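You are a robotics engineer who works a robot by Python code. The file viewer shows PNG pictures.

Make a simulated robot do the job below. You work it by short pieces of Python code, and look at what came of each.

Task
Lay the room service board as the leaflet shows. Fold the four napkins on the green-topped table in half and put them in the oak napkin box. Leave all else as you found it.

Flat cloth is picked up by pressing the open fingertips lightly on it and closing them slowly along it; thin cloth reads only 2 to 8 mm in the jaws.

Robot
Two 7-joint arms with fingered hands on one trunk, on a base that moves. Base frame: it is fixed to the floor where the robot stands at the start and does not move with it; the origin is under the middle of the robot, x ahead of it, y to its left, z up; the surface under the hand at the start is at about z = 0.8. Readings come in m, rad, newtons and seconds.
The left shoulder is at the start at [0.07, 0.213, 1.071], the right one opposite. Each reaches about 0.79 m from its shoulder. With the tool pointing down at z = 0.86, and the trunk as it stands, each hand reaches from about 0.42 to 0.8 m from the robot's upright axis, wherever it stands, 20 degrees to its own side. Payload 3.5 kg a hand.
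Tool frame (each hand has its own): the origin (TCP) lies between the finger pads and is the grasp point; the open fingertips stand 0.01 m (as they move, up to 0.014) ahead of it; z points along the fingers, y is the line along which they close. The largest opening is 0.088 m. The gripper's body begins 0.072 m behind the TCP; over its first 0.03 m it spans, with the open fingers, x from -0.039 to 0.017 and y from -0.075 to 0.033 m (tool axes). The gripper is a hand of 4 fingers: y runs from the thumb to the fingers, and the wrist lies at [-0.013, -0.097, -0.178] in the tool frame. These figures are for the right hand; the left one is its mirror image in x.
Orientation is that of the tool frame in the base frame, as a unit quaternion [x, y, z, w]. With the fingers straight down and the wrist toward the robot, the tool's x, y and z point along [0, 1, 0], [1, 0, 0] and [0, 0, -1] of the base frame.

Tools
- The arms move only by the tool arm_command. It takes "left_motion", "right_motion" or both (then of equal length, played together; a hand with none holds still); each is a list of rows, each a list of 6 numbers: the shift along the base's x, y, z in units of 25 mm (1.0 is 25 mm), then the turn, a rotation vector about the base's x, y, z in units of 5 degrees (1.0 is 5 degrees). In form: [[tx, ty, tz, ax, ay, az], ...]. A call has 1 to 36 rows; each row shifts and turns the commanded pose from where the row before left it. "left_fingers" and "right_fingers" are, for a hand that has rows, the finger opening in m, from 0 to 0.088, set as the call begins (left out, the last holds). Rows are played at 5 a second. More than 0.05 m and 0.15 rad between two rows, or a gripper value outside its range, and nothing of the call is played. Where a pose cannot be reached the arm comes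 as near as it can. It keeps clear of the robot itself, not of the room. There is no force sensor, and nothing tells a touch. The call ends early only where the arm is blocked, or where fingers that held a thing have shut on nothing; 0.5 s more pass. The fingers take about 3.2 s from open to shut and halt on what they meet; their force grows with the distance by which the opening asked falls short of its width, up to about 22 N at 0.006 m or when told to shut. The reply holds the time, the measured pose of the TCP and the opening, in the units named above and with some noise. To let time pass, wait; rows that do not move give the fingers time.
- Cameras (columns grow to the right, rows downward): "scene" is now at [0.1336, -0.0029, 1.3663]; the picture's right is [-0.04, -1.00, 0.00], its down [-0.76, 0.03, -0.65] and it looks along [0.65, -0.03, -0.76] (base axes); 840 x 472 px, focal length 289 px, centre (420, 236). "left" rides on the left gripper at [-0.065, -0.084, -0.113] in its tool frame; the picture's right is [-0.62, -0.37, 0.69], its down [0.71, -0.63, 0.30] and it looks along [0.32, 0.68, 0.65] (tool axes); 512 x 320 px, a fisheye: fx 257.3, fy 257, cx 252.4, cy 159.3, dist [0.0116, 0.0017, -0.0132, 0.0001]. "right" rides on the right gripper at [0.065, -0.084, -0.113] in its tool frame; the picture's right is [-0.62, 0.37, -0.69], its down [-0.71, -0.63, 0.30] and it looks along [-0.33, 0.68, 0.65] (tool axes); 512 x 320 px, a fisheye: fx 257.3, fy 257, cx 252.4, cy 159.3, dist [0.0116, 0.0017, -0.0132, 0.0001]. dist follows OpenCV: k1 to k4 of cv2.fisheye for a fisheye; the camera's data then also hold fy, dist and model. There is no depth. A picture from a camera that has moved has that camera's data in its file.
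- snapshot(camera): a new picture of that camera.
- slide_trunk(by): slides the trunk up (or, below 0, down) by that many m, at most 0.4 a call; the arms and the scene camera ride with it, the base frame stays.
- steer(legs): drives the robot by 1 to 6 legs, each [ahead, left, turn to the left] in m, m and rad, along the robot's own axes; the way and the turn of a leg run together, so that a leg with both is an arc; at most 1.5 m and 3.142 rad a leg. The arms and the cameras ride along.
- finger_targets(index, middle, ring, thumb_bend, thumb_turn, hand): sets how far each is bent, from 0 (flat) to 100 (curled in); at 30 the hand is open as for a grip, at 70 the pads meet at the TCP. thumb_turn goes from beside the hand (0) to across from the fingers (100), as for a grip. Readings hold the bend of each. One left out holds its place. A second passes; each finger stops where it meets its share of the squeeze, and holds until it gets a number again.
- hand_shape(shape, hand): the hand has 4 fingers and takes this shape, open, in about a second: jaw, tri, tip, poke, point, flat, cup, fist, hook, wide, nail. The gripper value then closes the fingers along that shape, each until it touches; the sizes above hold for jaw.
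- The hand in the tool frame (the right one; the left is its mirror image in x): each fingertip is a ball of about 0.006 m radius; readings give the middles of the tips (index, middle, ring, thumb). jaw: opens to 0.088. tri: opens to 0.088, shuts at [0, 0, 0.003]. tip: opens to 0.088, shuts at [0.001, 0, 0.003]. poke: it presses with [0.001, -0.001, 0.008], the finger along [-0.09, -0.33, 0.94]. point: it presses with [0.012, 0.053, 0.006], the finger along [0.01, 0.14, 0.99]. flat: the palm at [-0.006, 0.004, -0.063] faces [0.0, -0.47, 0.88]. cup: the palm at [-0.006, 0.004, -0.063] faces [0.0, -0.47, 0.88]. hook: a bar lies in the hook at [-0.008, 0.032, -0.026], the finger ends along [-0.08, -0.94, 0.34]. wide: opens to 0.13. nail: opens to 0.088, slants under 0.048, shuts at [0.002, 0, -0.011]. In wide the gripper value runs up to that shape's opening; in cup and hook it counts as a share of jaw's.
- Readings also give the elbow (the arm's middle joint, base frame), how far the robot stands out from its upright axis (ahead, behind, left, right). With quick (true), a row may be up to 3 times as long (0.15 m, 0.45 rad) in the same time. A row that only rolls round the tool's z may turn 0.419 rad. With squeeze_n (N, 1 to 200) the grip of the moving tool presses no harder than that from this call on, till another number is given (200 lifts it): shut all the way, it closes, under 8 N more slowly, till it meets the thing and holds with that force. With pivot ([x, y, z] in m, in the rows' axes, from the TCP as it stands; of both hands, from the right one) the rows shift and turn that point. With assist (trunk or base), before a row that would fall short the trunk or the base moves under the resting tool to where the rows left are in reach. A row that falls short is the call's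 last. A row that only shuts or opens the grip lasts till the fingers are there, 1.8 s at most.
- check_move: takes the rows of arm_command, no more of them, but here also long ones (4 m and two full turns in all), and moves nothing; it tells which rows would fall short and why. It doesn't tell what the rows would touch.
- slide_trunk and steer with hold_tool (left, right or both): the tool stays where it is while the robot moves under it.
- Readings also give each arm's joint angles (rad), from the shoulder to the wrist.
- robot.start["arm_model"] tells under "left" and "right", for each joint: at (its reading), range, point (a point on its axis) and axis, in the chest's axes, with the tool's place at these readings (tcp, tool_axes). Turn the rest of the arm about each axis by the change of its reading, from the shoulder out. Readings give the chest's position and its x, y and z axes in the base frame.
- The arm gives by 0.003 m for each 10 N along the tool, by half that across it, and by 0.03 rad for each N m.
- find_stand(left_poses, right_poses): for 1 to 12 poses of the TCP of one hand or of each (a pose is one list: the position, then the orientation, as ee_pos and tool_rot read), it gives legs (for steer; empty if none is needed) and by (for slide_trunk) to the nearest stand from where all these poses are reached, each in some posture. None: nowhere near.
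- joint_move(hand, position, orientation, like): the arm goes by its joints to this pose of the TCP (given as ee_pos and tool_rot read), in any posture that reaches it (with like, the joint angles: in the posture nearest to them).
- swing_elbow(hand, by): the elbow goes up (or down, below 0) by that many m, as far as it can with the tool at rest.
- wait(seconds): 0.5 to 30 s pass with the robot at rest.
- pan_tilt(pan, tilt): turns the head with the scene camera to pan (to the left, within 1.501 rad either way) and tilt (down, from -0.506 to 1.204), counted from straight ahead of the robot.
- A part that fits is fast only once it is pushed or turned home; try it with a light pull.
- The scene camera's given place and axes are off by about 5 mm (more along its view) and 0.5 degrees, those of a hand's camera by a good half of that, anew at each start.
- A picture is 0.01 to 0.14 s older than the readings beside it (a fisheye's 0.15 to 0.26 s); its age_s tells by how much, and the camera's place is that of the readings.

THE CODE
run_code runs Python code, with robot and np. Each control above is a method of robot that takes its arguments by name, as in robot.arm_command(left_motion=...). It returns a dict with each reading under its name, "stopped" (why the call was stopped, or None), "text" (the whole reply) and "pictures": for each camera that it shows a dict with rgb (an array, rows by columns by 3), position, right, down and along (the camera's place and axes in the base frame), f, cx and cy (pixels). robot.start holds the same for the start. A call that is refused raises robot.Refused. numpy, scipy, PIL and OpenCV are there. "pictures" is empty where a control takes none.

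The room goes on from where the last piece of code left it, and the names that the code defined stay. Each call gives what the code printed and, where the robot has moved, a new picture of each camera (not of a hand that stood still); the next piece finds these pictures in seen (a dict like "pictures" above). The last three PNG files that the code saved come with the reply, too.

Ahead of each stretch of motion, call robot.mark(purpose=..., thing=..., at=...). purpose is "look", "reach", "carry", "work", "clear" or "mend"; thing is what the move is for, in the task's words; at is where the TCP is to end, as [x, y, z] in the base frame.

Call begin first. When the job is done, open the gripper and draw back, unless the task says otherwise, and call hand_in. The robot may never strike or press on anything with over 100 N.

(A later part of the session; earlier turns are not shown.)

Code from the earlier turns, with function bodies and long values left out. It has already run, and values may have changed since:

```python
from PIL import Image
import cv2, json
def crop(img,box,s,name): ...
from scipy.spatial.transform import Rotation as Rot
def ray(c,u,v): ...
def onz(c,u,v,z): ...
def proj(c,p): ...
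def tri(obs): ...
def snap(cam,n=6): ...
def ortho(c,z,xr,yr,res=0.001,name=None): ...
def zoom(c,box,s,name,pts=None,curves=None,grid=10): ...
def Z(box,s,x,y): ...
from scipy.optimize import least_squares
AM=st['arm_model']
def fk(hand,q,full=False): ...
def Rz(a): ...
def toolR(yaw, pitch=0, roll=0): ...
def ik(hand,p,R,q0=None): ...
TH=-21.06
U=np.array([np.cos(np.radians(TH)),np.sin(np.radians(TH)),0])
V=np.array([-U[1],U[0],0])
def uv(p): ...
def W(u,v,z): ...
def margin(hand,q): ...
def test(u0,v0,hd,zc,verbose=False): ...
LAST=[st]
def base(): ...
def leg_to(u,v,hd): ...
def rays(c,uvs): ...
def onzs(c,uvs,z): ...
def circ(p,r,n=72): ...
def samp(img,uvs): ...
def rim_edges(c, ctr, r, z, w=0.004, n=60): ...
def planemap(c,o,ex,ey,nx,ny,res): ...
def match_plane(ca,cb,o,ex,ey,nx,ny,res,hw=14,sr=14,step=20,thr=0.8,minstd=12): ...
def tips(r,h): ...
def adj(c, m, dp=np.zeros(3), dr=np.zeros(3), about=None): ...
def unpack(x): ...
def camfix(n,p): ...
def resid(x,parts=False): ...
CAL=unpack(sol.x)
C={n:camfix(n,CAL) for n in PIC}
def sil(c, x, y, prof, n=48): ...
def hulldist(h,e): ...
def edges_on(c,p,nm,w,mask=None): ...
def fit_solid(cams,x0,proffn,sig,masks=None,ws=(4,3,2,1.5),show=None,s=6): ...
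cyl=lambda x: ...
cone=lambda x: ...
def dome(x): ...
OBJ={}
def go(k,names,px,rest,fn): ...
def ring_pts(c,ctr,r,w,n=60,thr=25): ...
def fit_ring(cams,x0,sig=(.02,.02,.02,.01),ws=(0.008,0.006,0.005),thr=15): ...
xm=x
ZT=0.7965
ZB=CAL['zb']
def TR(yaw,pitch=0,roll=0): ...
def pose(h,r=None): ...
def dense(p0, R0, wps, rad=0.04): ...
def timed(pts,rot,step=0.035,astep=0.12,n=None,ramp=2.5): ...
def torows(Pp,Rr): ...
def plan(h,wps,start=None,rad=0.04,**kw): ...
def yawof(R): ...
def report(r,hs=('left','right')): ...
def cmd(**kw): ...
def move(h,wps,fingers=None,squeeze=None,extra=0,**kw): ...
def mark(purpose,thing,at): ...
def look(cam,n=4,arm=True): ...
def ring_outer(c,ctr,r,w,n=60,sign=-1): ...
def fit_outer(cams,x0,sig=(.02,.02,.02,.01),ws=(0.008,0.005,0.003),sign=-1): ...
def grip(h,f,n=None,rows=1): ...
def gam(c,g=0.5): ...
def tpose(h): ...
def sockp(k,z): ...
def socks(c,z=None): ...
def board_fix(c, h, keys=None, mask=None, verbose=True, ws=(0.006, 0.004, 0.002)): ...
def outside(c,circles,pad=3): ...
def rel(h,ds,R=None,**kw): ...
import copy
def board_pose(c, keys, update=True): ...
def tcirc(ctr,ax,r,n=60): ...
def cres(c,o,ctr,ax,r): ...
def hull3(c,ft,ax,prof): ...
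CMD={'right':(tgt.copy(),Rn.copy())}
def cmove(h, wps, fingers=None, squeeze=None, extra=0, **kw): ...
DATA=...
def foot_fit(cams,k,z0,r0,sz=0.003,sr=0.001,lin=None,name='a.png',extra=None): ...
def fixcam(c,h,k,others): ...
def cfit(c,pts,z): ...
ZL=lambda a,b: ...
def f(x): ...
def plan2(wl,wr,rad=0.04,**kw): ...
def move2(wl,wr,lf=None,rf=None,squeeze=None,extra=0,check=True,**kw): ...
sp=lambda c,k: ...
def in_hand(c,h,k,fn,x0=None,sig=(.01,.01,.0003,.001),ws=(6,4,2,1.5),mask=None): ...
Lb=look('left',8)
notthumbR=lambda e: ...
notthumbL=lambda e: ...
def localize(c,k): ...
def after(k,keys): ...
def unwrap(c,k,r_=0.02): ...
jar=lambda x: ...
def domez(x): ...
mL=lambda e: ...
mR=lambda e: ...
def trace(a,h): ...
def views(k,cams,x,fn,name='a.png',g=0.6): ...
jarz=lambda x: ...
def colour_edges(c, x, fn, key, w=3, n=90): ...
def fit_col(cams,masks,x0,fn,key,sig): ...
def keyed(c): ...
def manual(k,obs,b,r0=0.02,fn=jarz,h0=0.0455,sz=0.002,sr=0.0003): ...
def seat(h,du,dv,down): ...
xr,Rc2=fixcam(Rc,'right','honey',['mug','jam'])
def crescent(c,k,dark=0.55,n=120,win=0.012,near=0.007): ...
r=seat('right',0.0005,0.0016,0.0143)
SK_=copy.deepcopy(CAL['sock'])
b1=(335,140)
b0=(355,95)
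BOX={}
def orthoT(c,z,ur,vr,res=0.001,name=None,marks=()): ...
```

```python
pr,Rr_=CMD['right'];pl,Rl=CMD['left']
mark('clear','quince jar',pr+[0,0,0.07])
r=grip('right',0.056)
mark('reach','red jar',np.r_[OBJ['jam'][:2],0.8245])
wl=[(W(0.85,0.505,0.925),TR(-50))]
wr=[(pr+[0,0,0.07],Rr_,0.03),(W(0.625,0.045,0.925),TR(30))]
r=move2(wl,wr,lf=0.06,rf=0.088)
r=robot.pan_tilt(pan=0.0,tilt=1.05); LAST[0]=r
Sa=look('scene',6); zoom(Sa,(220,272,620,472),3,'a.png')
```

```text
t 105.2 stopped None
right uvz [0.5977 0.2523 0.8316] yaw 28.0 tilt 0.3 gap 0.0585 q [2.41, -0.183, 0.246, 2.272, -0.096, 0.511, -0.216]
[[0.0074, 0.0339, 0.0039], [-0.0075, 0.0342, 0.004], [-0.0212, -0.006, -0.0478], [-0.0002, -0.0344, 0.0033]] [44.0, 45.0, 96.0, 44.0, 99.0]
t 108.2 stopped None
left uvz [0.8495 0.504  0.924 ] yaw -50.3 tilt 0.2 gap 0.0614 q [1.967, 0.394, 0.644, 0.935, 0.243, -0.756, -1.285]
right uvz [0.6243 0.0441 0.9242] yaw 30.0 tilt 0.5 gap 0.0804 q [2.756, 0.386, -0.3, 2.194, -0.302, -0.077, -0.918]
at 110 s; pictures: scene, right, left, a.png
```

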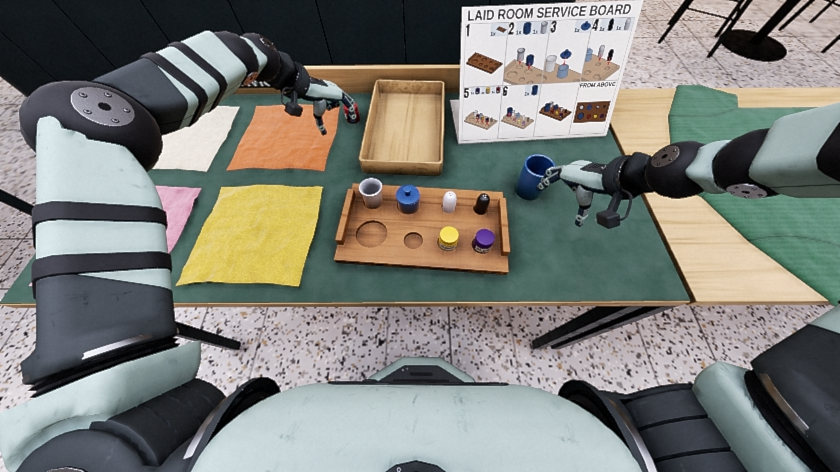

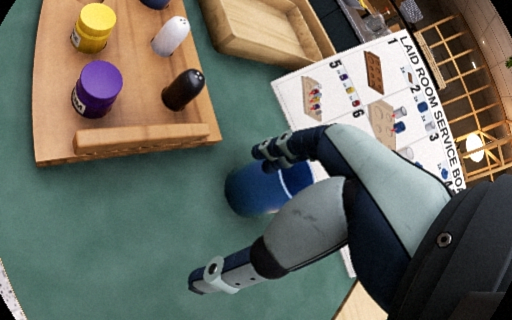

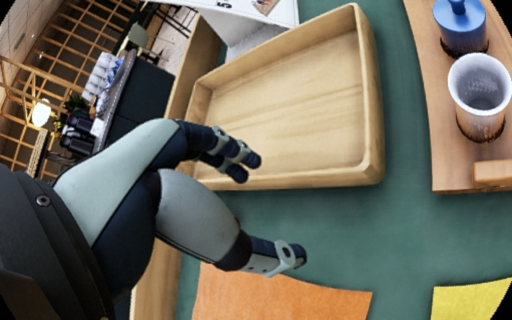

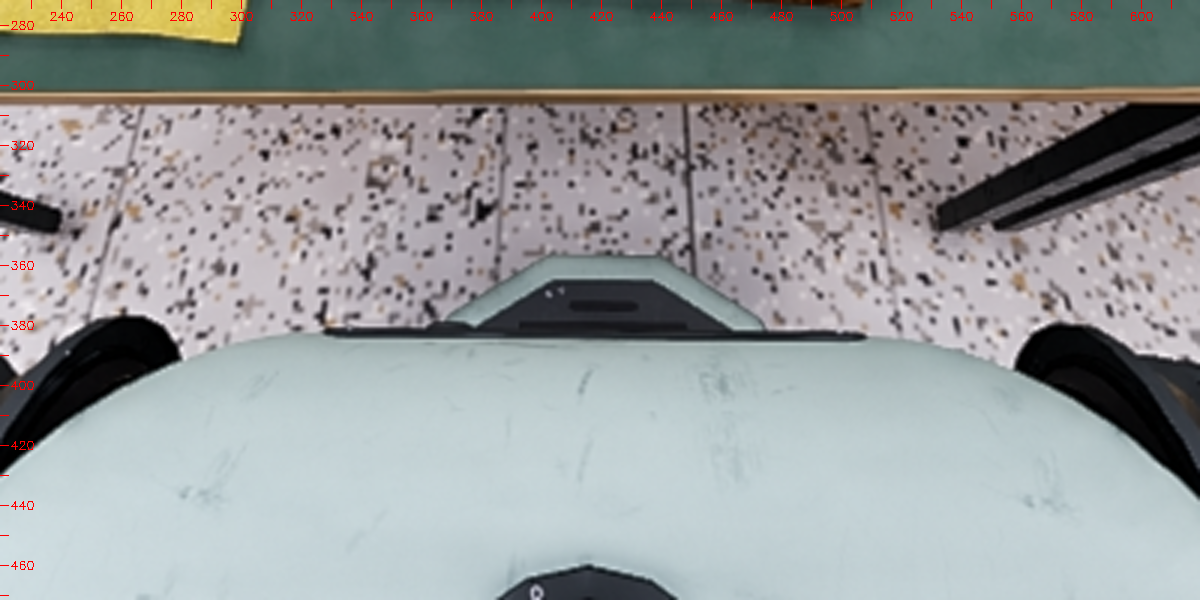

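```python
def drive(u,v,hd):
    lg=leg_to(u,v,hd); t0=LAST[0]['t']; b0=np.array(LAST[0]['chest position']); A0=np.array(LAST[0]['chest axes'])
    r=robot.steer(legs=[lg]); LAST[0]=r; print('leg',np.round(lg,3),'took',round(r['t']-t0,1),'at',uv(base()),round(np.degrees(base()[2])-TH,2),r['stopped'])
    for h in ('left','right'): CMD[h]=tpose(h)
    report(r); return r
mark('reach','red jar',np.r_[OBJ['jam'][:2],0.8245])
r=drive(0.285,0.42,-14)
Sa=look('scene',6);La=look('left',6);Ra=look('right',6)
OBJ['jam'][2:]=[0.02,0.0455]; OBJ['mug']=np.r_[xm[:2],0.0334,0.0873]
zoom(Sa,(250,40,620,260),3,'a.png',curves=[sil(Sa,*OBJ['jam'][:2],jar(OBJ['jam']),30)[0],sil(Sa,*OBJ['mug'][:2],cyl(OBJ['mug']),40)[0]]+socks(Sa))
```

```text
leg [ 0.095  0.121 -0.245] took 2.3 at [0.2897 0.4148] -14.01 None
t 111.7 stopped None
left uvz [0.9893 0.4395 0.924 ] yaw -64.5 tilt 0.2 gap 0.0614 q [1.969, 0.394, 0.644, 0.937, 0.243, -0.756, -1.285]
right uvz [0.6571 0.0484 0.9244] yaw 15.8 tilt 0.5 gap 0.0804 q [2.756, 0.386, -0.3, 2.194, -0.302, -0.077, -0.918]
at 112 s; pictures: scene, right, left, a.png
```

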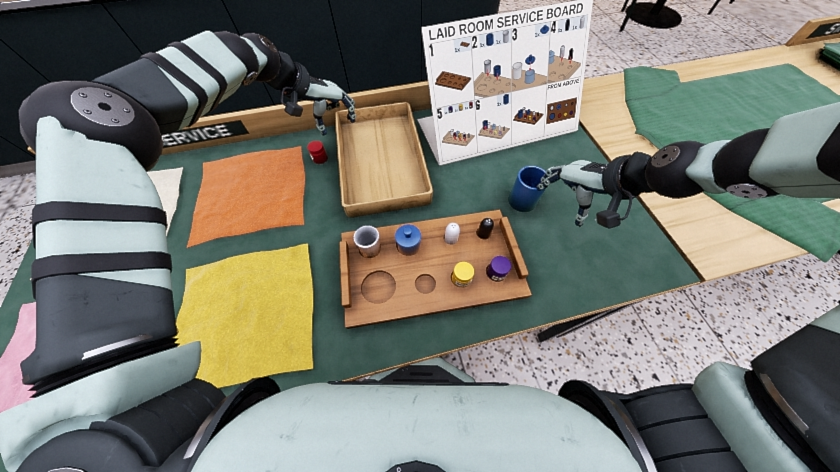

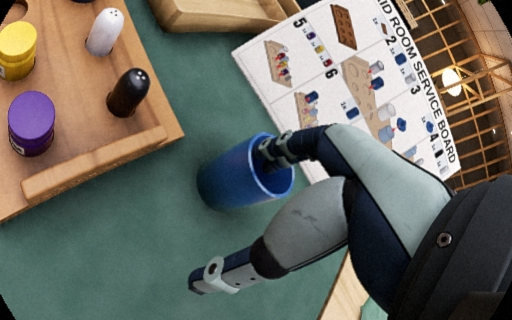

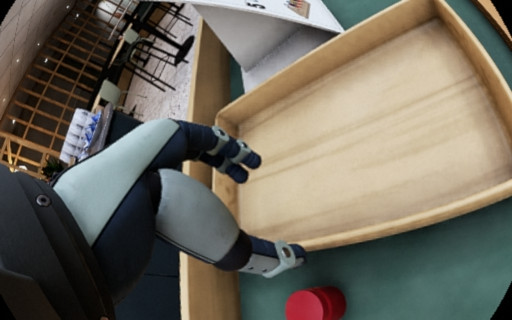

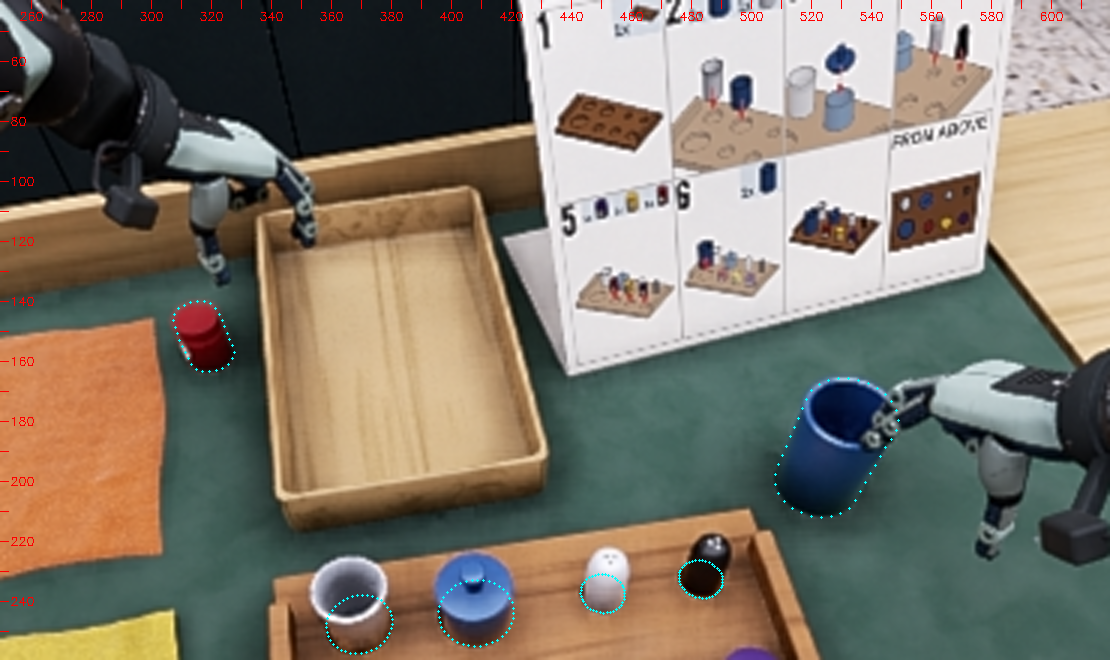

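```python
print(r['right_fingertips'])
xj,_=fit_solid([gam(La,0.7)],OBJ['jam'],jar,(.01,.01,.0003,.001)); print('jar by hand cam',uv(xj))
xj2,_=fit_solid([Sa],OBJ['jam'],jar,(.01,.01,.0003,.001)); print('jar by scene',uv(xj2))
x3,E3=fit_outer([Ra],np.r_[xm[:3],0.0335],sig=(.02,.02,.00001,.0003),ws=(0.005,0.003,0.002)); print('mug by hand cam',uv(x3),len(E3[0]))
RL=TR(-52); gj=np.r_[(xj[:2]*0.7+xj2[:2]*0.3),0.8245]-RL@[0.0,0.0005,0]
RR=TR(15); gm=np.r_[x3[:2],0.867]-RR@[-0.001,0.002,0]
wl=[(gj+[0,0,0.075],RL,0.04),(gj,RL)]; wr=[(gm+[0,0,0.062],RR,0.025),(gm,RR)]
r=move2(wl,wr,lf=0.06,step=0.028)
Ra=look('right',6);La=look('left',6)
x_,tj,im=in_hand(gam(La,0.7),'left','jam',jar,mask=lambda e:~((e[:,0]<300)&(e[:,1]>238)))
p,R=tpose('right'); x3,E3=fit_outer([Ra],np.r_[xm[:3],0.0335],sig=(.02,.02,.001,.0003),ws=(0.005,0.003,0.002)); print('mug rim in tool',R.T@(x3[:3]-p),x3[3])
Image.fromarray(np.hstack([cv2.resize(im,(800,800)),zoom(gam(Ra,0.7),(140,120,320,280),5,None,curves=[proj(Ra,circ(x3[:3],x3[3]))])])).save('a.png')
```

```text
[[0.0069, 0.0492, 0.0019], [-0.0071, 0.0487, 0.0038], [-0.0215, -0.0048, -0.0457], [-0.0003, -0.0499, 0.0013]]
jar by hand cam [1.0257 0.5126]
jar by scene [1.0228 0.5137]
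mug by hand cam [0.7595 0.0432] 43
t 116.9 stopped None
left uvz [1.0247 0.5138 0.8239] yaw -51.9 tilt 0.2 gap 0.0614 q [1.712, 0.456, 0.628, 0.742, 0.136, -0.661, -1.232]
right uvz [0.7581 0.0432 0.8671] yaw 14.9 tilt 0.2 gap 0.0804 q [2.358, 0.347, -0.094, 1.798, -0.304, -0.068, -0.771]
jam foot in tool [-0.0005  0.0014  0.0274] r,h [0.0198 0.0456]
mug rim in tool [ 0.0005  0.0009 -0.0167] 0.03352154498287974
at 117 s; pictures: scene, right, left, a.png
```

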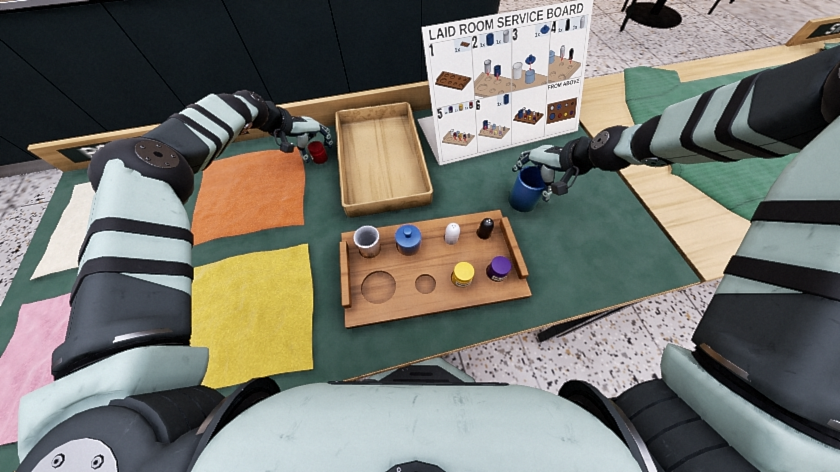

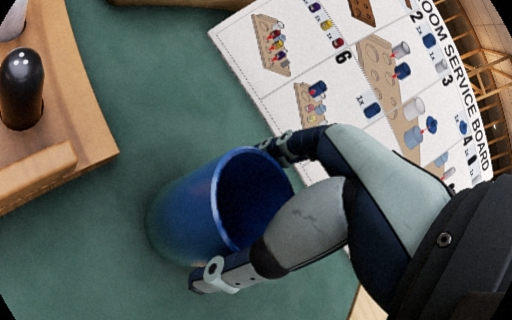

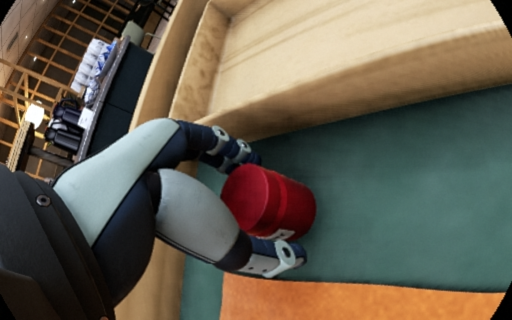

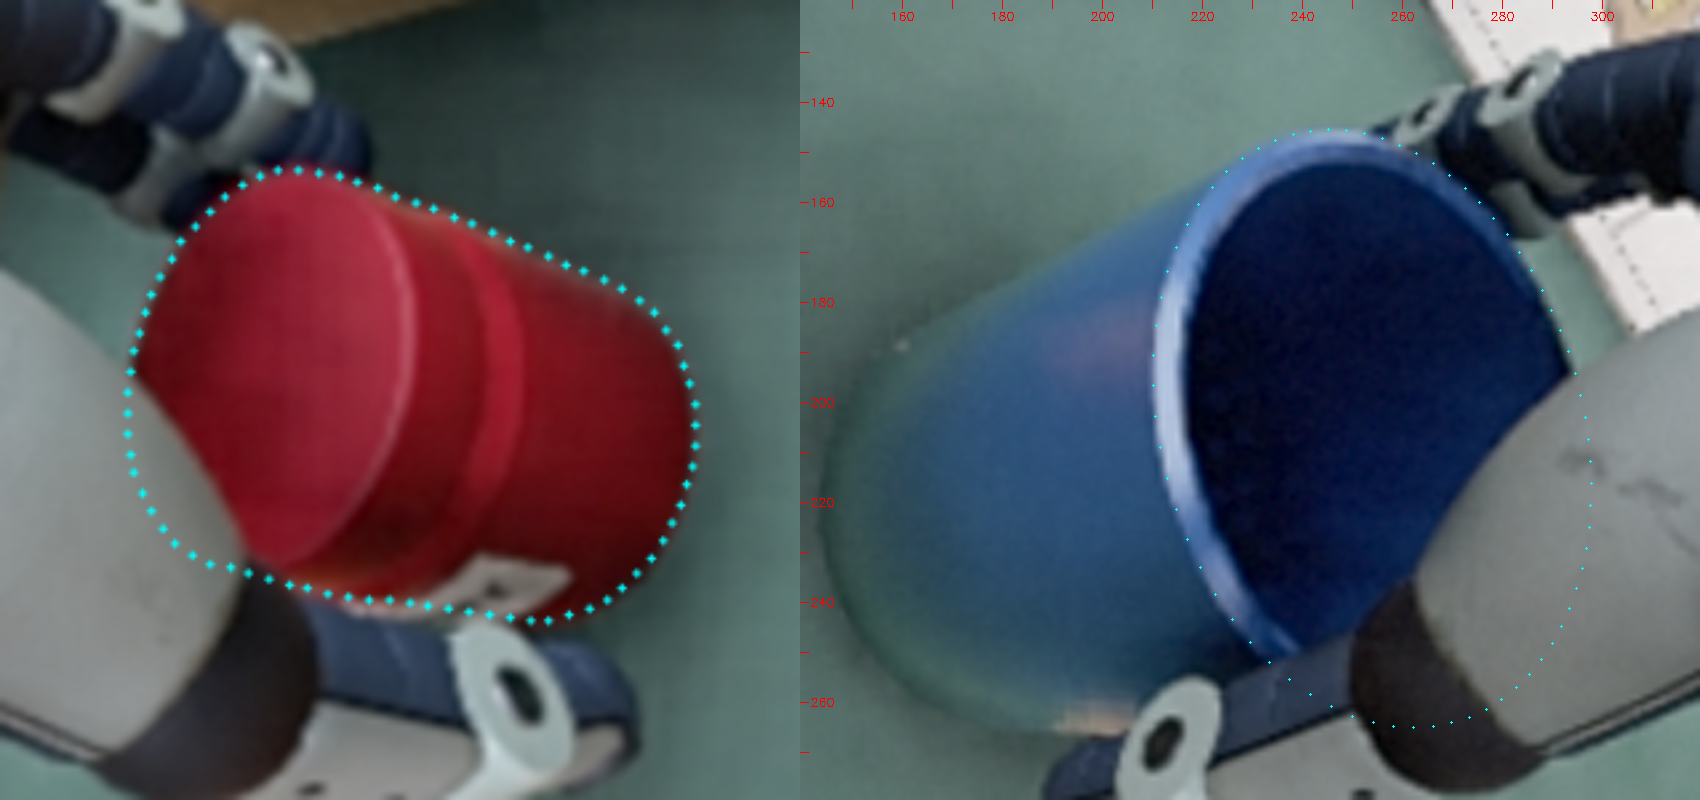

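```python
r=cmd(left_motion=[[0]*6],right_motion=[[0]*6],left_fingers=0.0,right_fingers=0.0,squeeze_n=16); print(r['left_fingertips'],r['right_fingertips'])
Rb=look('right',6);Lb=look('left',6)
x_,HL,im=in_hand(gam(Lb,0.7),'left','jam',jar,mask=lambda e:~((e[:,0]<302)&(e[:,1]>225)))
p,R=tpose('right'); x3,E3=fit_outer([Rb],np.r_[xm[:3],0.0335],sig=(.02,.02,.001,.0003),ws=(0.005,0.003,0.002)); HR=R.T@(np.r_[x3[:2],x3[2]-0.0873]-p); print('mug foot in tool',HR)
assert 0.025<r['left_finger_gap']<0.04 and 0.05<r['right_finger_gap']<0.07
pr,Rr_=CMD['right'];pl,Rl=CMD['left']
mark('carry','red jar',sockp('jam',0.834))
r=move2([(pl+[0,0,0.10],None,0.05),(W(0.80,0.42,0.945),TR(-30))],[(pr+[0,0,0.06],None,0.03),(W(0.715,0.05,0.972),TR(34))])
r=drive(0.19,0.35,0)
Sa=look('scene',6);La=look('left',6);Ra=look('right',6)
board_pose(Sa,['mug','jam'],False)
```

```text
t 122.0 stopped None
left uvz [1.0243 0.514  0.8239] yaw -51.9 tilt 0.2 gap 0.0296 q [1.714, 0.457, 0.628, 0.744, 0.136, -0.661, -1.232]
right uvz [0.758  0.0433 0.8672] yaw 14.9 tilt 0.2 gap 0.0595 q [2.358, 0.346, -0.094, 1.799, -0.304, -0.066, -0.771]
[[-0.0084, 0.0198, 0.0035], [0.008, 0.0177, 0.0028], [0.0217, -0.0052, -0.0516], [0.0003, -0.0243, 0.0024]] [[0.0081, 0.0366, 0.0036], [-0.0072, 0.0348, 0.0028], [-0.021, -0.0039, -0.054], [0.0005, -0.0379, 0.0017]]
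jam foot in tool [0.0002 0.0017 0.0274] r,h [0.0201 0.0453]
mug foot in tool [0.0003 0.0026 0.0708]
t 125.4 stopped None
left uvz [0.7995 0.4208 0.945 ] yaw -29.9 tilt 0.3 gap 0.0289 q [2.417, 0.564, 0.792, 2.122, 0.744, 0.136, -0.391]
right uvz [0.7156 0.0485 0.9716] yaw 33.9 tilt 0.3 gap 0.061 q [2.669, 0.37, -0.211, 1.845, -0.433, -0.468, -0.976]
leg [-0.091 -0.077  0.244] took 1.9 at [0.1897 0.3533] -0.25 None
t 127.3 stopped None
left uvz [0.6846 0.4767 0.9443] yaw -16.1 tilt 0.1 gap 0.0289 q [2.414, 0.564, 0.792, 2.119, 0.742, 0.138, -0.393]
right uvz [0.6927 0.096  0.9713] yaw 47.6 tilt 0.4 gap 0.061 q [2.667, 0.37, -0.211, 1.843, -0.433, -0.468, -0.976]
board turn deg -2.21 res mm 0.039093282455285316
{'cream': [6.8, -3.5], 'plum': [-2.8, 0.8]}
at 127 s; pictures: scene, right, left
```

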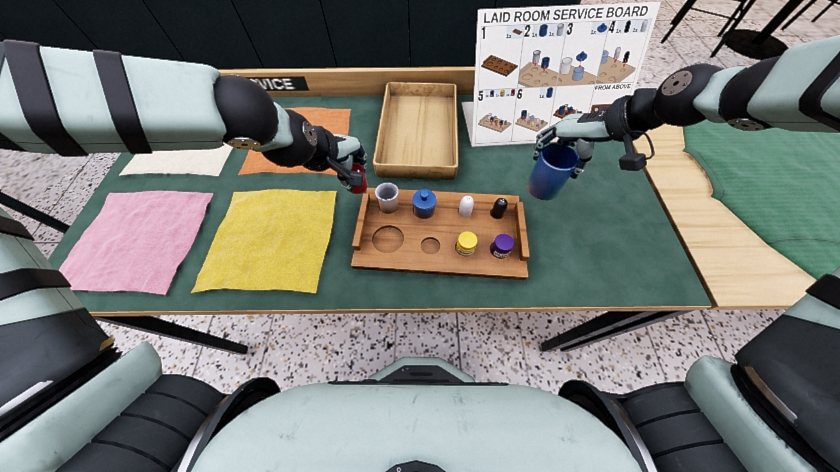

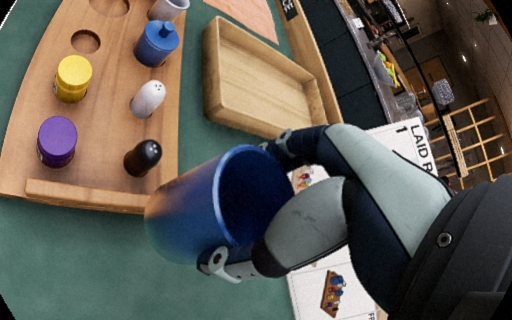

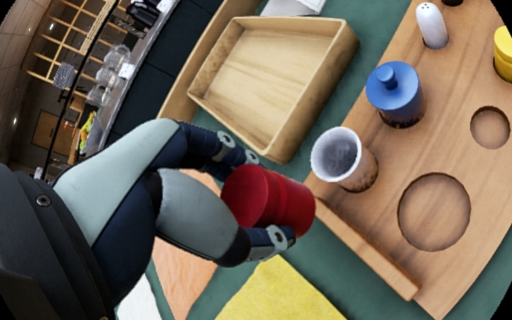

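```python
Rp=TR(8); err=W(-0.002,0.0,0.0); tp=sockp('jam',ZB+0.007)-Rp@HL-err
wps=[(tp+[0,0,0.075]+W(0,0.01,0),Rp,0.045),(tp,Rp)]
ck=robot.check_move(left_motion=plan('left',wps))['text']; print(ck); assert ck.startswith('every')
r=cmove('left',wps)
Rc=look('right',8);Lc=look('left',8);Sc=look('scene',8)
xl,Lc2=fixcam(Lc,'left','jam',['mug']); xr,Rc2=fixcam(Rc,'right','jam',['mug'])
p,R=tpose('left'); b=p+xl[:3]+R@HL; print('predicted',uv(b-sockp('jam',0))*1000,(b[2]-ZB)*1000)
Rc3=localize(Rc2,'jam');Lc3=localize(Lc2,'jam')
x=foot_fit([Lc3,Rc3],'jam',b[2],0.02,sr=0.0003)
```

```text
every row is in reach
left fingertips at the last pose, as now bent (base frame): [[0.698, 0.079, 0.846], [0.699, 0.094, 0.846], [0.68, 0.112, 0.904], [0.656, 0.096, 0.846]]
t 130.1 stopped None
left uvz [0.603  0.3272 0.8486] yaw 7.8 tilt 0.2 gap 0.0289 q [2.225, -0.265, 0.969, 2.049, 1.08, 0.202, 0.796]
hand error uvz mm [-1.5643 -2.9269 -0.45  ] rot deg [-0.0074  0.0136  0.0723] sd [0.5794 0.3772 1.1082] {'mug': 32, 'jam': 28} med res 0.19094657948581054
hand error uvz mm [-0.0999 -2.2475 -0.8572] rot deg [-0.0547  0.0129  0.0264] sd [2.0159 3.1477 3.6599] {'jam': 33} med res 0.14843373064861884
predicted [-0.5898 -2.6733] 6.719318010866782
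 local [-0.014  -0.1444] -0.02 56
 local [0.1831 0.1721] 0.21 48
foot-socket uv mm [-1.0976 -2.9358] h 7.2 r 20.13 sd [0.2401 0.2454 0.6336 0.2425] [48, 37]
at 130 s; pictures: scene, left, a.png
```

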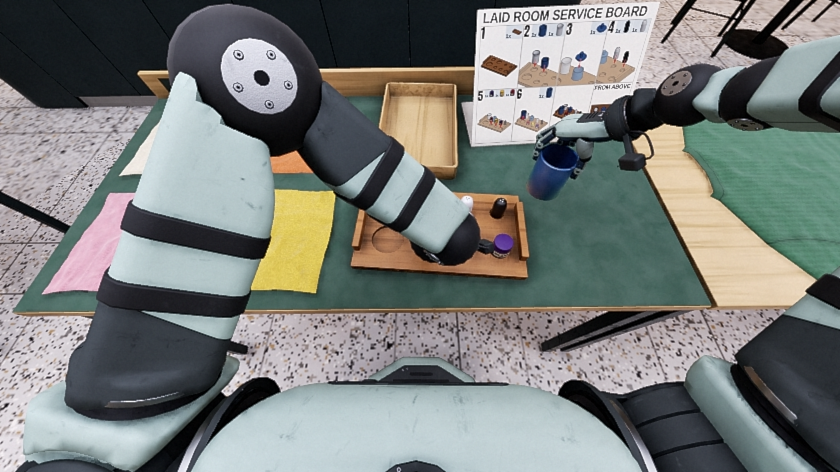

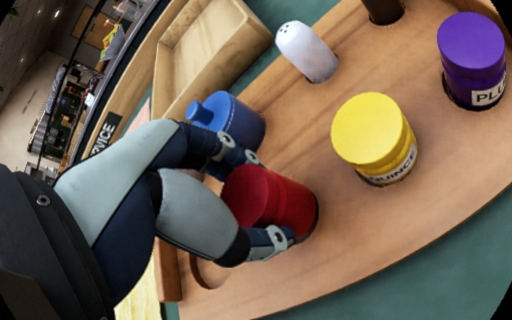

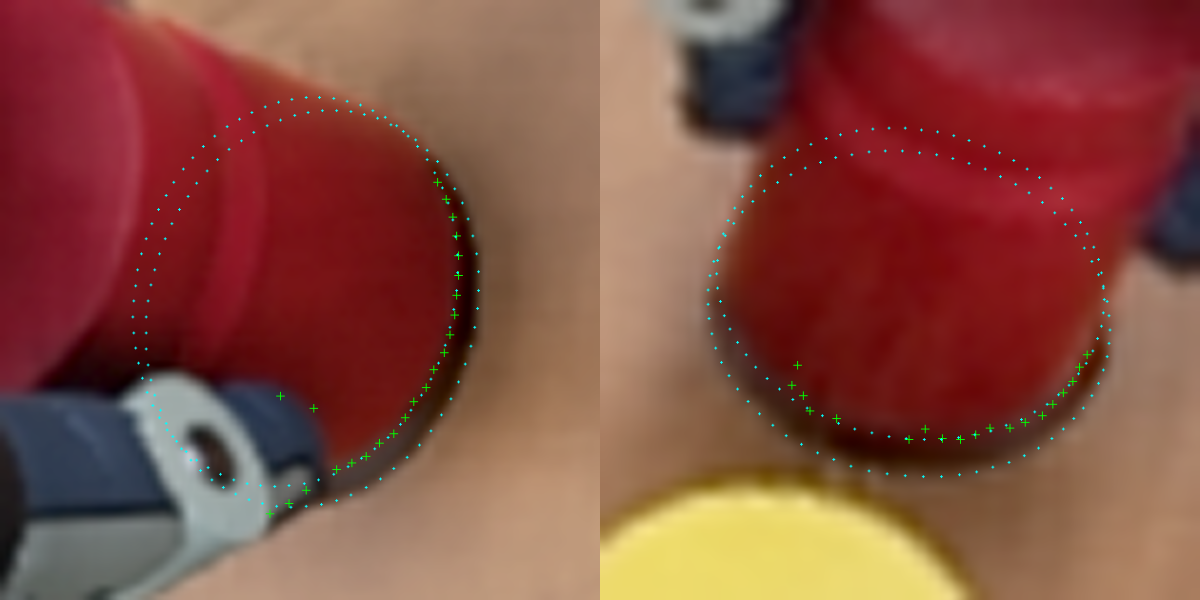

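```python
DATA['left'].append((r['left_joint angles'],xl[:3],base()[2]))
r=seat('left',0.0009,0.0028,0.0144)
def after2(k):
    ims=[]
    for c in (look('right',6),look('left',6)):
        q=proj(c,circ(sockp(k,ZB),CAL['sock'][k][2])); m=q.mean(0); hw=np.ptp(q,axis=0).max()*1.3
        if 0<m[0]<512 and 0<m[1]<320: ims.append(cv2.resize(zoom(gam(c,0.7),(m[0]-hw,m[1]-hw,m[0]+hw,m[1]+hw),int(300/hw)+1,None,grid=0),(500,500)))
    Image.fromarray(np.hstack(ims)).save('a.png')
after2('jam')
```

```text
t 131.7 stopped None
left uvz [0.6046 0.3305 0.8347] yaw 7.8 tilt 0.2 gap 0.0289 q [2.145, -0.246, 0.97, 2.033, 1.131, 0.258, 0.782]
lag uvz mm [-0.2305  0.7811  0.674 ]
at 132 s; pictures: scene, left, a.png
```

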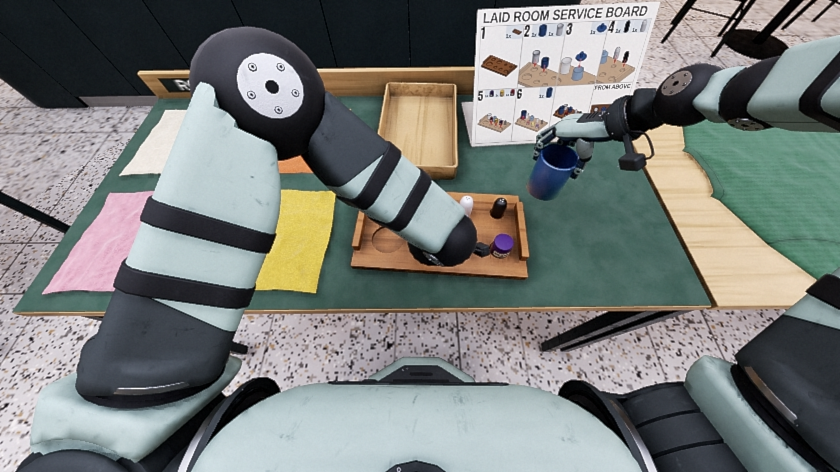

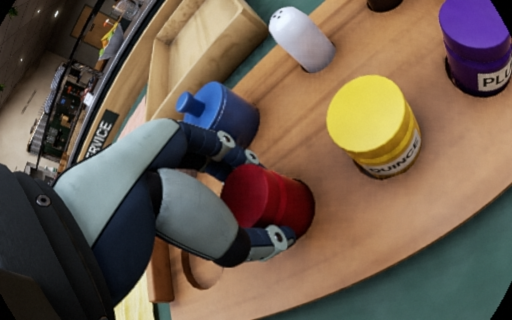

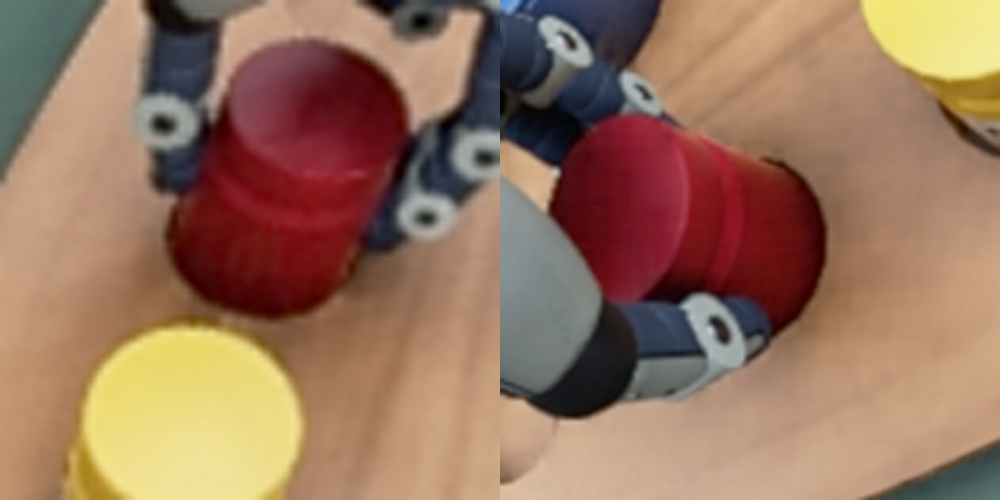

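```python
pl,Rl=CMD['left'];pr,Rr_=CMD['right']
mark('clear','red jar',W(0.66,0.59,0.97))
r=grip('left',0.056)
Rp=TR(45); err=W(-0.0007,-0.002,0.0015); tp=sockp('mug',ZB+0.007)-Rp@HR-err
wl=[(pl+[0,0,0.08],Rl,0.035),(W(0.66,0.59,0.97),TR(-45))]
wr=[(tp+[0,0,0.08]+W(0,-0.005,0),Rp,0.04),(tp,Rp)]
a=plan2(wl,wr)
a['right_motion']=[[0]*6]*3+a['right_motion']; a['left_motion']=a['left_motion']+[[0]*6]*3
ck=robot.check_move(**a)['text']; print(ck); assert ck.startswith('every')
T=np.hstack([trace(a,'left'),trace(a,'right')]); print('least gap',np.linalg.norm(T[:,:2]-T[:,3:5],axis=1).min())
mark('carry','blue mug',tp+[0,0,-0.015])
r=cmd(**a); CMD['left']=(wl[-1][0],wl[-1][1]); CMD['right']=(tp,Rp)
Rc=look('right',8);Lc=look('left',8);Sc=look('scene',8)
xr,Rc2=fixcam(Rc,'right','mug',[]); xl,Lc2=fixcam(Lc,'left','mug',[])
p,R=tpose('right'); b=p+xr[:3]+R@HR; print('predicted',uv(b-sockp('mug',0))*1000,(b[2]-ZB)*1000)
Rc3=localize(Rc2,'mug');Lc3=localize(Lc2,'mug')
x=foot_fit([Rc3,Lc3],'mug',b[2],0.0335,sr=0.0004)
```

```text
t 133.4 stopped None
left uvz [0.6046 0.3306 0.8349] yaw 7.8 tilt 0.2 gap 0.0566 q [2.147, -0.246, 0.97, 2.033, 1.131, 0.258, 0.782]
[[-0.0072, 0.0345, 0.0037], [0.007, 0.0333, 0.003], [0.0207, -0.0055, -0.0466], [0.0001, -0.034, 0.0028]] [45.0, 45.0, 95.0, 44.0, 99.0]
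every row is in reach
left fingertips at the last pose, as now bent (base frame): [[0.833, 0.282, 0.966], [0.847, 0.289, 0.967], [0.843, 0.33, 1.017], [0.813, 0.348, 0.967]]
right fingertips at the last pose, as now bent (base frame): [[0.758, 0.19, 0.885], [0.763, 0.177, 0.885], [0.734, 0.149, 0.944], [0.693, 0.153, 0.887]]
least gap 0.1736121938254478
t 138.0 stopped None
left uvz [0.6603 0.5906 0.97  ] yaw -45.0 tilt 0.3 gap 0.056 q [2.498, 1.108, 0.791, 2.023, 0.801, -0.29, -1.347]
right uvz [0.6185 0.4217 0.8912] yaw 45.0 tilt 0.1 gap 0.0597 q [2.464, -0.171, 0.625, 2.021, 0.094, 0.171, -0.298]
hand error uvz mm [-0.1758 -2.7726 -1.3155] rot deg [-0.0096  0.0018 -0.0003] sd [1.2104 0.6965 3.3866] {'mug': 27} med res 0.1409346597978982
hand error uvz mm [-1.0475  3.1025 -1.5641] rot deg [ 0.0421 -0.0274 -0.015 ] sd [1.2734 3.161  4.8919] {'mug': 25} med res 0.14698719416808845
predicted [-0.2483 -0.1605] 5.063707351283808
 local [0.1578 0.0379] 0.08 44
 local [ 0.0779 -0.0783] -0.02 39
foot-socket uv mm [-1.426   0.1758] h 4.6 r 33.62 sd [0.1497 0.1811 0.5979 0.1638] [44, 38]
at 138 s; pictures: scene, right, left, a.png
```

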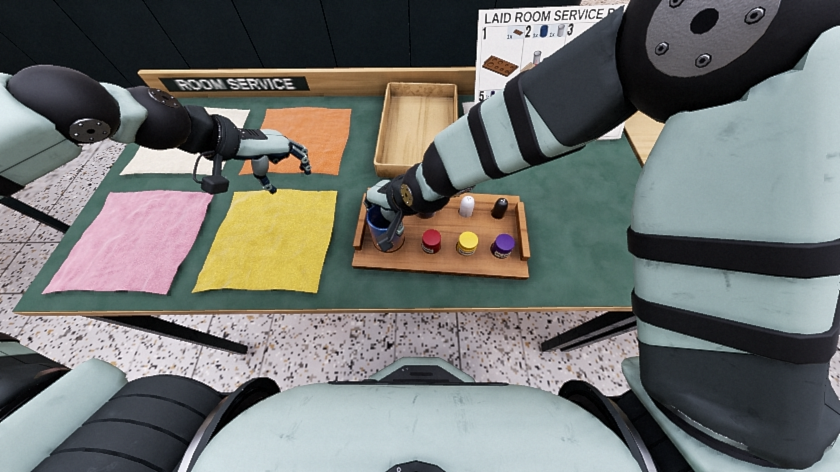

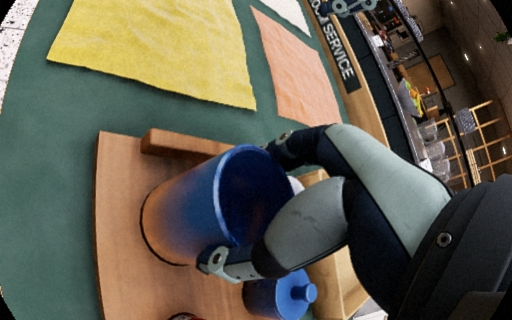

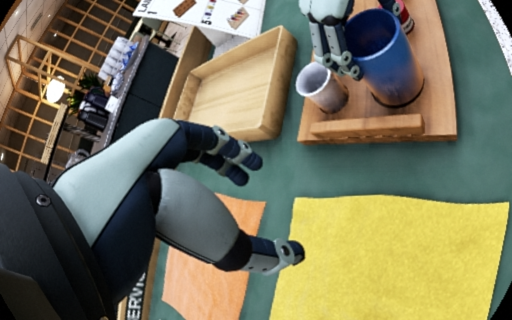

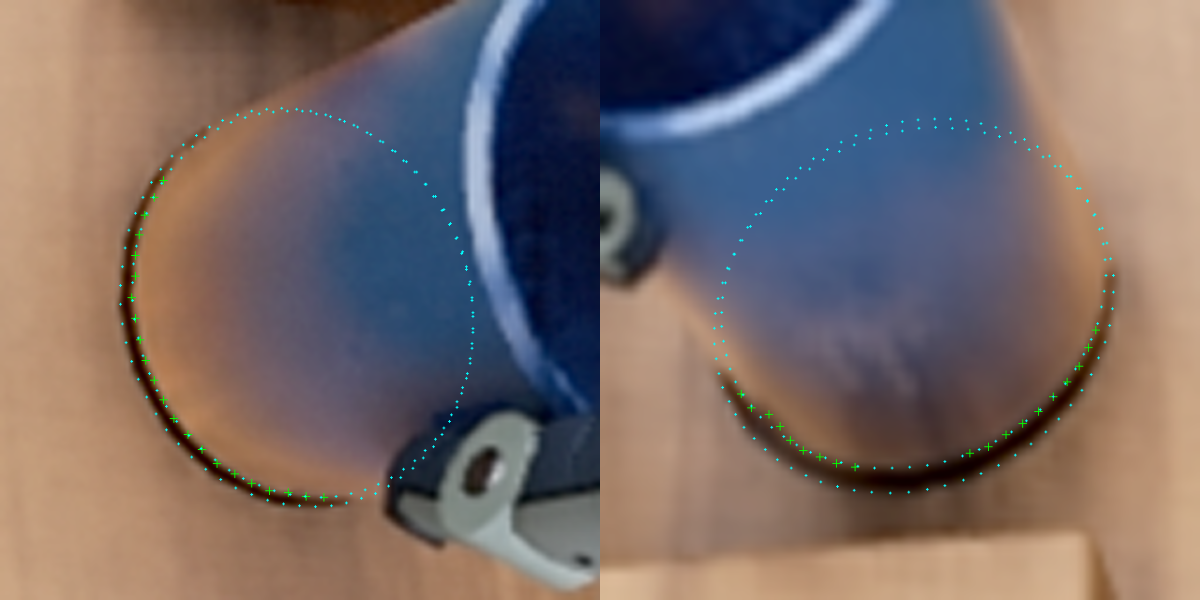

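```python
r=seat('right',0.0013,-0.0002,0.0125)
after2('mug')
```

```text
t 139.5 stopped None
right uvz [0.6204 0.4213 0.8785] yaw 45.0 tilt 0.1 gap 0.0599 q [2.428, -0.183, 0.607, 2.011, 0.087, 0.197, -0.309]
lag uvz mm [-0.2478  0.314   0.6744]
at 139 s; pictures: scene, right, a.png
```

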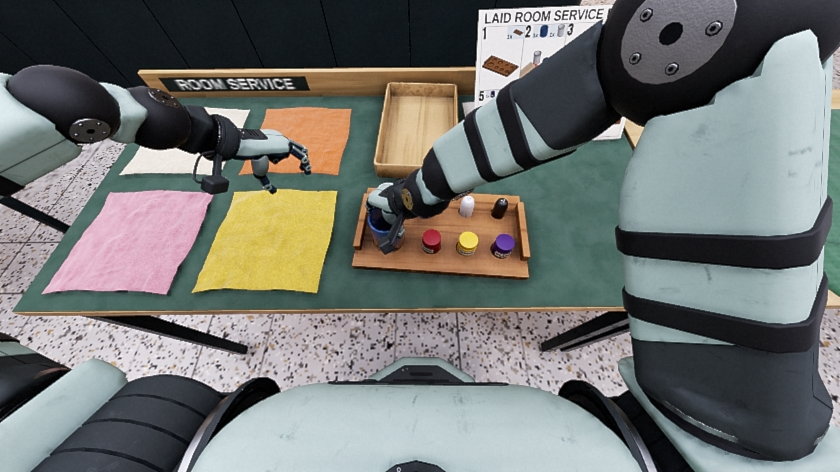

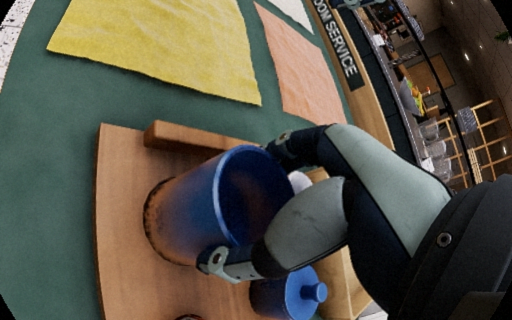

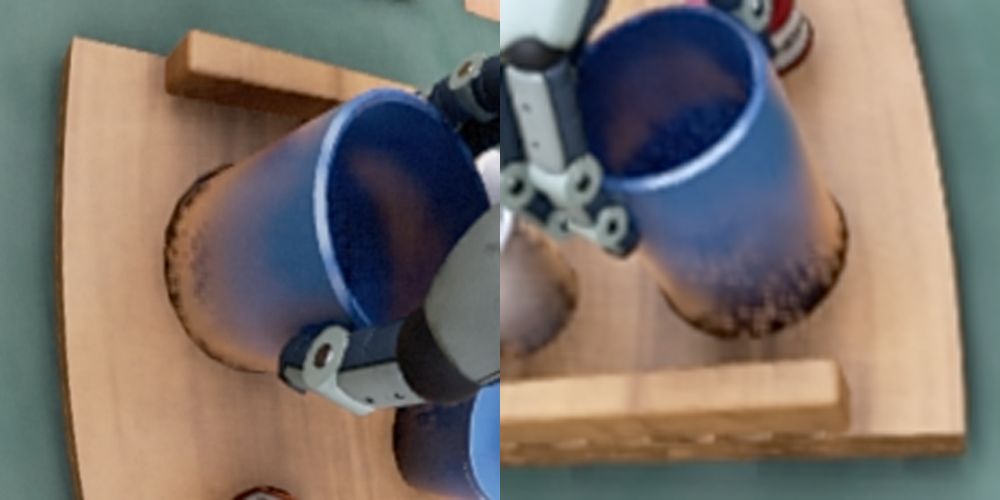

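```python
def TRr(yaw,lean=0,frame=0):
    # yaw in the table frame; lean>0 tips the fingers away from the robot, about the closing line
    R0_=toolR(frame+yaw); s=1 if yaw<0 else -1
    return R0_@Rot.from_euler('y',s*lean,degrees=True).as_matrix()
print(TRr(-70,20)[:,2],TRr(70,20)[:,2])
def ikm(hand,p,R,q0):
    m=AM[hand]; rg=np.array(m['range']).copy(); rg[3,0]=0.25
    lo=rg[:,0]+0.04;hi=rg[:,1]-0.04; q0=np.clip(q0,lo+1e-3,hi-1e-3)
    def f(q):
        pp,T=fk(hand,q); return np.r_[(pp-p)*100,Rot.from_matrix(T@R.T).as_rotvec()*20,(q-q0)*0.01]
    s=least_squares(f,q0,bounds=(lo,hi),max_nfev=40); return s.x,np.linalg.norm(s.fun[:6])
qL=[1.712,0.456,0.628,0.742,0.136,-0.661,-1.232]; qR=[2.105,-0.2,0.656,1.471,0.218,-0.035,-0.9]
for hd in [0,-8,-15]:
  for hand,uu,oris in [('left',1.062,[(-60,10),(-60,20),(-75,20),(-75,30)]),('right',0.845,[(60,0),(75,0),(90,0)])]:
    for yaw,lean in oris:
        row=''
        for dv in np.arange(-0.06,0.28,0.03):
            ok=True
            for z in (0.81,):
                p_=Rz(-hd)@np.array([uu-0.29,dv,z-1.07]); q,e=ikm(hand,p_,Rz(-hd)@TRr(yaw,lean),qL if hand=='left' else qR); ok&=e<0.1
            row+=(' %.2f'%(q[3] if hand=='left' else q[1]+0.4)) if ok else '  -- '
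        print(hd,hand,yaw,lean,row)
print(np.arange(-0.06,0.28,0.03))
```

```text
[ 0.3214  0.117  -0.9397] [ 0.3214 -0.117  -0.9397]
0 left -60 10   --   --   --   --   --   --   --   --   --   --   --   -- 
0 left -60 20   --   --   --   --   --   --   --   --   --   --   --   -- 
0 left -75 20   --   --   --   --   --   --   --   --   --   --   --   -- 
0 left -75 30   --   --   --   --   --   --   --   --   --   --   --   -- 
0 right 60 0  0.66 0.59 0.53 0.46 0.39 0.31 0.24 0.15 0.09  --   --   -- 
0 right 75 0  0.64 0.58 0.52 0.46 0.39 0.33 0.24 0.16 0.07  --   --   -- 
0 right 90 0  0.61 0.56 0.49 0.42 0.33 0.25 0.20 0.11  --   --   --   -- 
-8 left -60 10   --   --   --   --   --   --   --   --   --   --   --   -- 
-8 left -60 20   --   --   --   --   --   --  0.29 0.29  --   --   --   -- 
-8 left -75 20   --   --   --   --   --   --   --   --   --   --   --   -- 
-8 left -75 30   --   --   --  0.29 0.42 0.49 0.51 0.49 0.44 0.35  --   -- 
-8 right 60 0  0.49 0.42 0.35 0.28 0.21 0.14 0.09  --   --   --   --   -- 
-8 right 75 0  0.48 0.40 0.30 0.27 0.20 0.13 0.05  --   --   --   --   -- 
-8 right 90 0  0.42 0.31 0.26 0.22 0.15 0.07  --   --   --   --   --   -- 
-15 left -60 10   --   --   --   --   --   --   --   --   --   --   --   -- 
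-15 left -60 20   --  0.35 0.54 0.64 0.71 0.74 0.76 0.76 0.73 0.69 0.61 0.48
-15 left -75 20   --   --   --  0.29 0.41 0.46 0.45 0.41 0.30  --   --   -- 
-15 left -75 30  0.45 0.61 0.71 0.78 0.82 0.84 0.84 0.82 0.79 0.72 0.65 0.52
-15 right 60 0  0.34 0.26 0.19 0.13 0.09  --   --   --   --   --   --   -- 
-15 right 75 0  0.27 0.23 0.17 0.11 0.04  --   --   --   --   --   --   -- 
-15 right 90 0  0.23 0.18 0.10  --   --   --   --   --   --   --   --   -- 
[-0.06 -0.03  0.    0.03  0.06  0.09  0.12  0.15  0.18  0.21  0.24  0.27]
at 139 s; pictures: none, as the robot has not moved
```

```python
def TRr(yaw,lean=0,pitch=0,frame=0):
    R0_=toolR(frame+yaw,pitch); s=1 if yaw<0 else -1
    return R0_@Rot.from_euler('y',s*lean,degrees=True).as_matrix()
Sx=look('scene',6); print('leg foot',uv(onz(Sx,245,350,0)),uv(onz(Sx,247,345,0)),uv(onz(Sx,243,354,0)),'right leg',uv(onz(Sx,542,347,0)))
dvs=np.arange(-0.03,0.22,0.03); print(dvs)
for zc in [1.10]:
 for hd in [-6,-10,-14]:
  for hand,uu,oris in [('left',1.06,[(-50,12,2),(-50,20,4),(-40,12,2),(-40,20,4)]),('right',0.845,[(45,0,0),(55,0,0),(55,-12,0)])]:
    for yaw,lean,pit in oris:
        row=''
        for dv in dvs:
            p_=Rz(-hd)@np.array([uu-0.29,dv,0.808-zc]); q,e=ikm(hand,p_,Rz(-hd)@TRr(yaw,lean,pit),qL if hand=='left' else qR)
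            row+=(' %.2f'%(q[3] if hand=='left' else q[1]+0.4)) if e<0.1 else '  -- '
        print(zc,hd,hand,yaw,lean,pit,row)
Lx=look('left',10); zoom(Lx,(260,170,512,320),6,'a.png'); Rx=look('right',10); zoom(Rx,(30,0,350,130),5,'b.png')
```

```text
leg foot [0.4993 1.1349] [0.5205 1.1322] [0.4826 1.1388] right leg [ 0.5134 -0.1956]
[-0.03  0.    0.03  0.06  0.09  0.12  0.15  0.18  0.21]
1.1 -6 left -50 12 2   --   --   --   --   --   --   --   --   -- 
1.1 -6 left -50 20 4   --   --   --   --  0.30 0.40 0.43 0.41 0.33
1.1 -6 left -40 12 2   --   --   --   --   --   --   --   --   -- 
1.1 -6 left -40 20 4   --   --   --  0.29 0.43 0.52 0.56 0.58 0.56
1.1 -6 right 45 0 0  0.44 0.37 0.30 0.21 0.14 0.10 0.06  --   -- 
1.1 -6 right 55 0 0  0.45 0.38 0.31 0.23 0.16 0.11 0.06  --   -- 
1.1 -6 right 55 -12 0  0.50 0.44 0.34 0.29 0.21 0.12 0.04  --   -- 
1.1 -10 left -50 12 2   --   --   --   --   --   --   --   --   -- 
1.1 -10 left -50 20 4   --  0.29 0.47 0.58 0.64 0.68 0.69 0.67 0.64
1.1 -10 left -40 12 2   --   --   --  0.29 0.40 0.47 0.50 0.48 0.43
1.1 -10 left -40 20 4   --  0.29 0.49 0.62 0.69 0.74 0.77 0.77 0.75
1.1 -10 right 45 0 0  0.35 0.28 0.20 0.14 0.11 0.06  --   --   -- 
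1.1 -10 right 55 0 0  0.36 0.26 0.22 0.15 0.10 0.05  --   --   -- 
1.1 -10 right 55 -12 0  0.40 0.33 0.26 0.19 0.10  --   --   --   -- 
1.1 -14 left -50 12 2   --   --  0.38 0.50 0.56 0.58 0.58 0.54 0.46
1.1 -14 left -50 20 4  0.45 0.62 0.71 0.78 0.82 0.84 0.84 0.83 0.80
1.1 -14 left -40 12 2   --  0.36 0.51 0.61 0.68 0.70 0.71 0.70 0.67
1.1 -14 left -40 20 4  0.41 0.61 0.73 0.81 0.86 0.89 0.91 0.91 0.89
1.1 -14 right 45 0 0  0.24 0.19 0.13 0.11 0.05  --   --   --   -- 
1.1 -14 right 55 0 0  0.26 0.20 0.13 0.11 0.04  --   --   --   -- 
1.1 -14 right 55 -12 0  0.29 0.23 0.15 0.08  --   --   --   --   --
at 139 s; pictures: a.png, b.png
```

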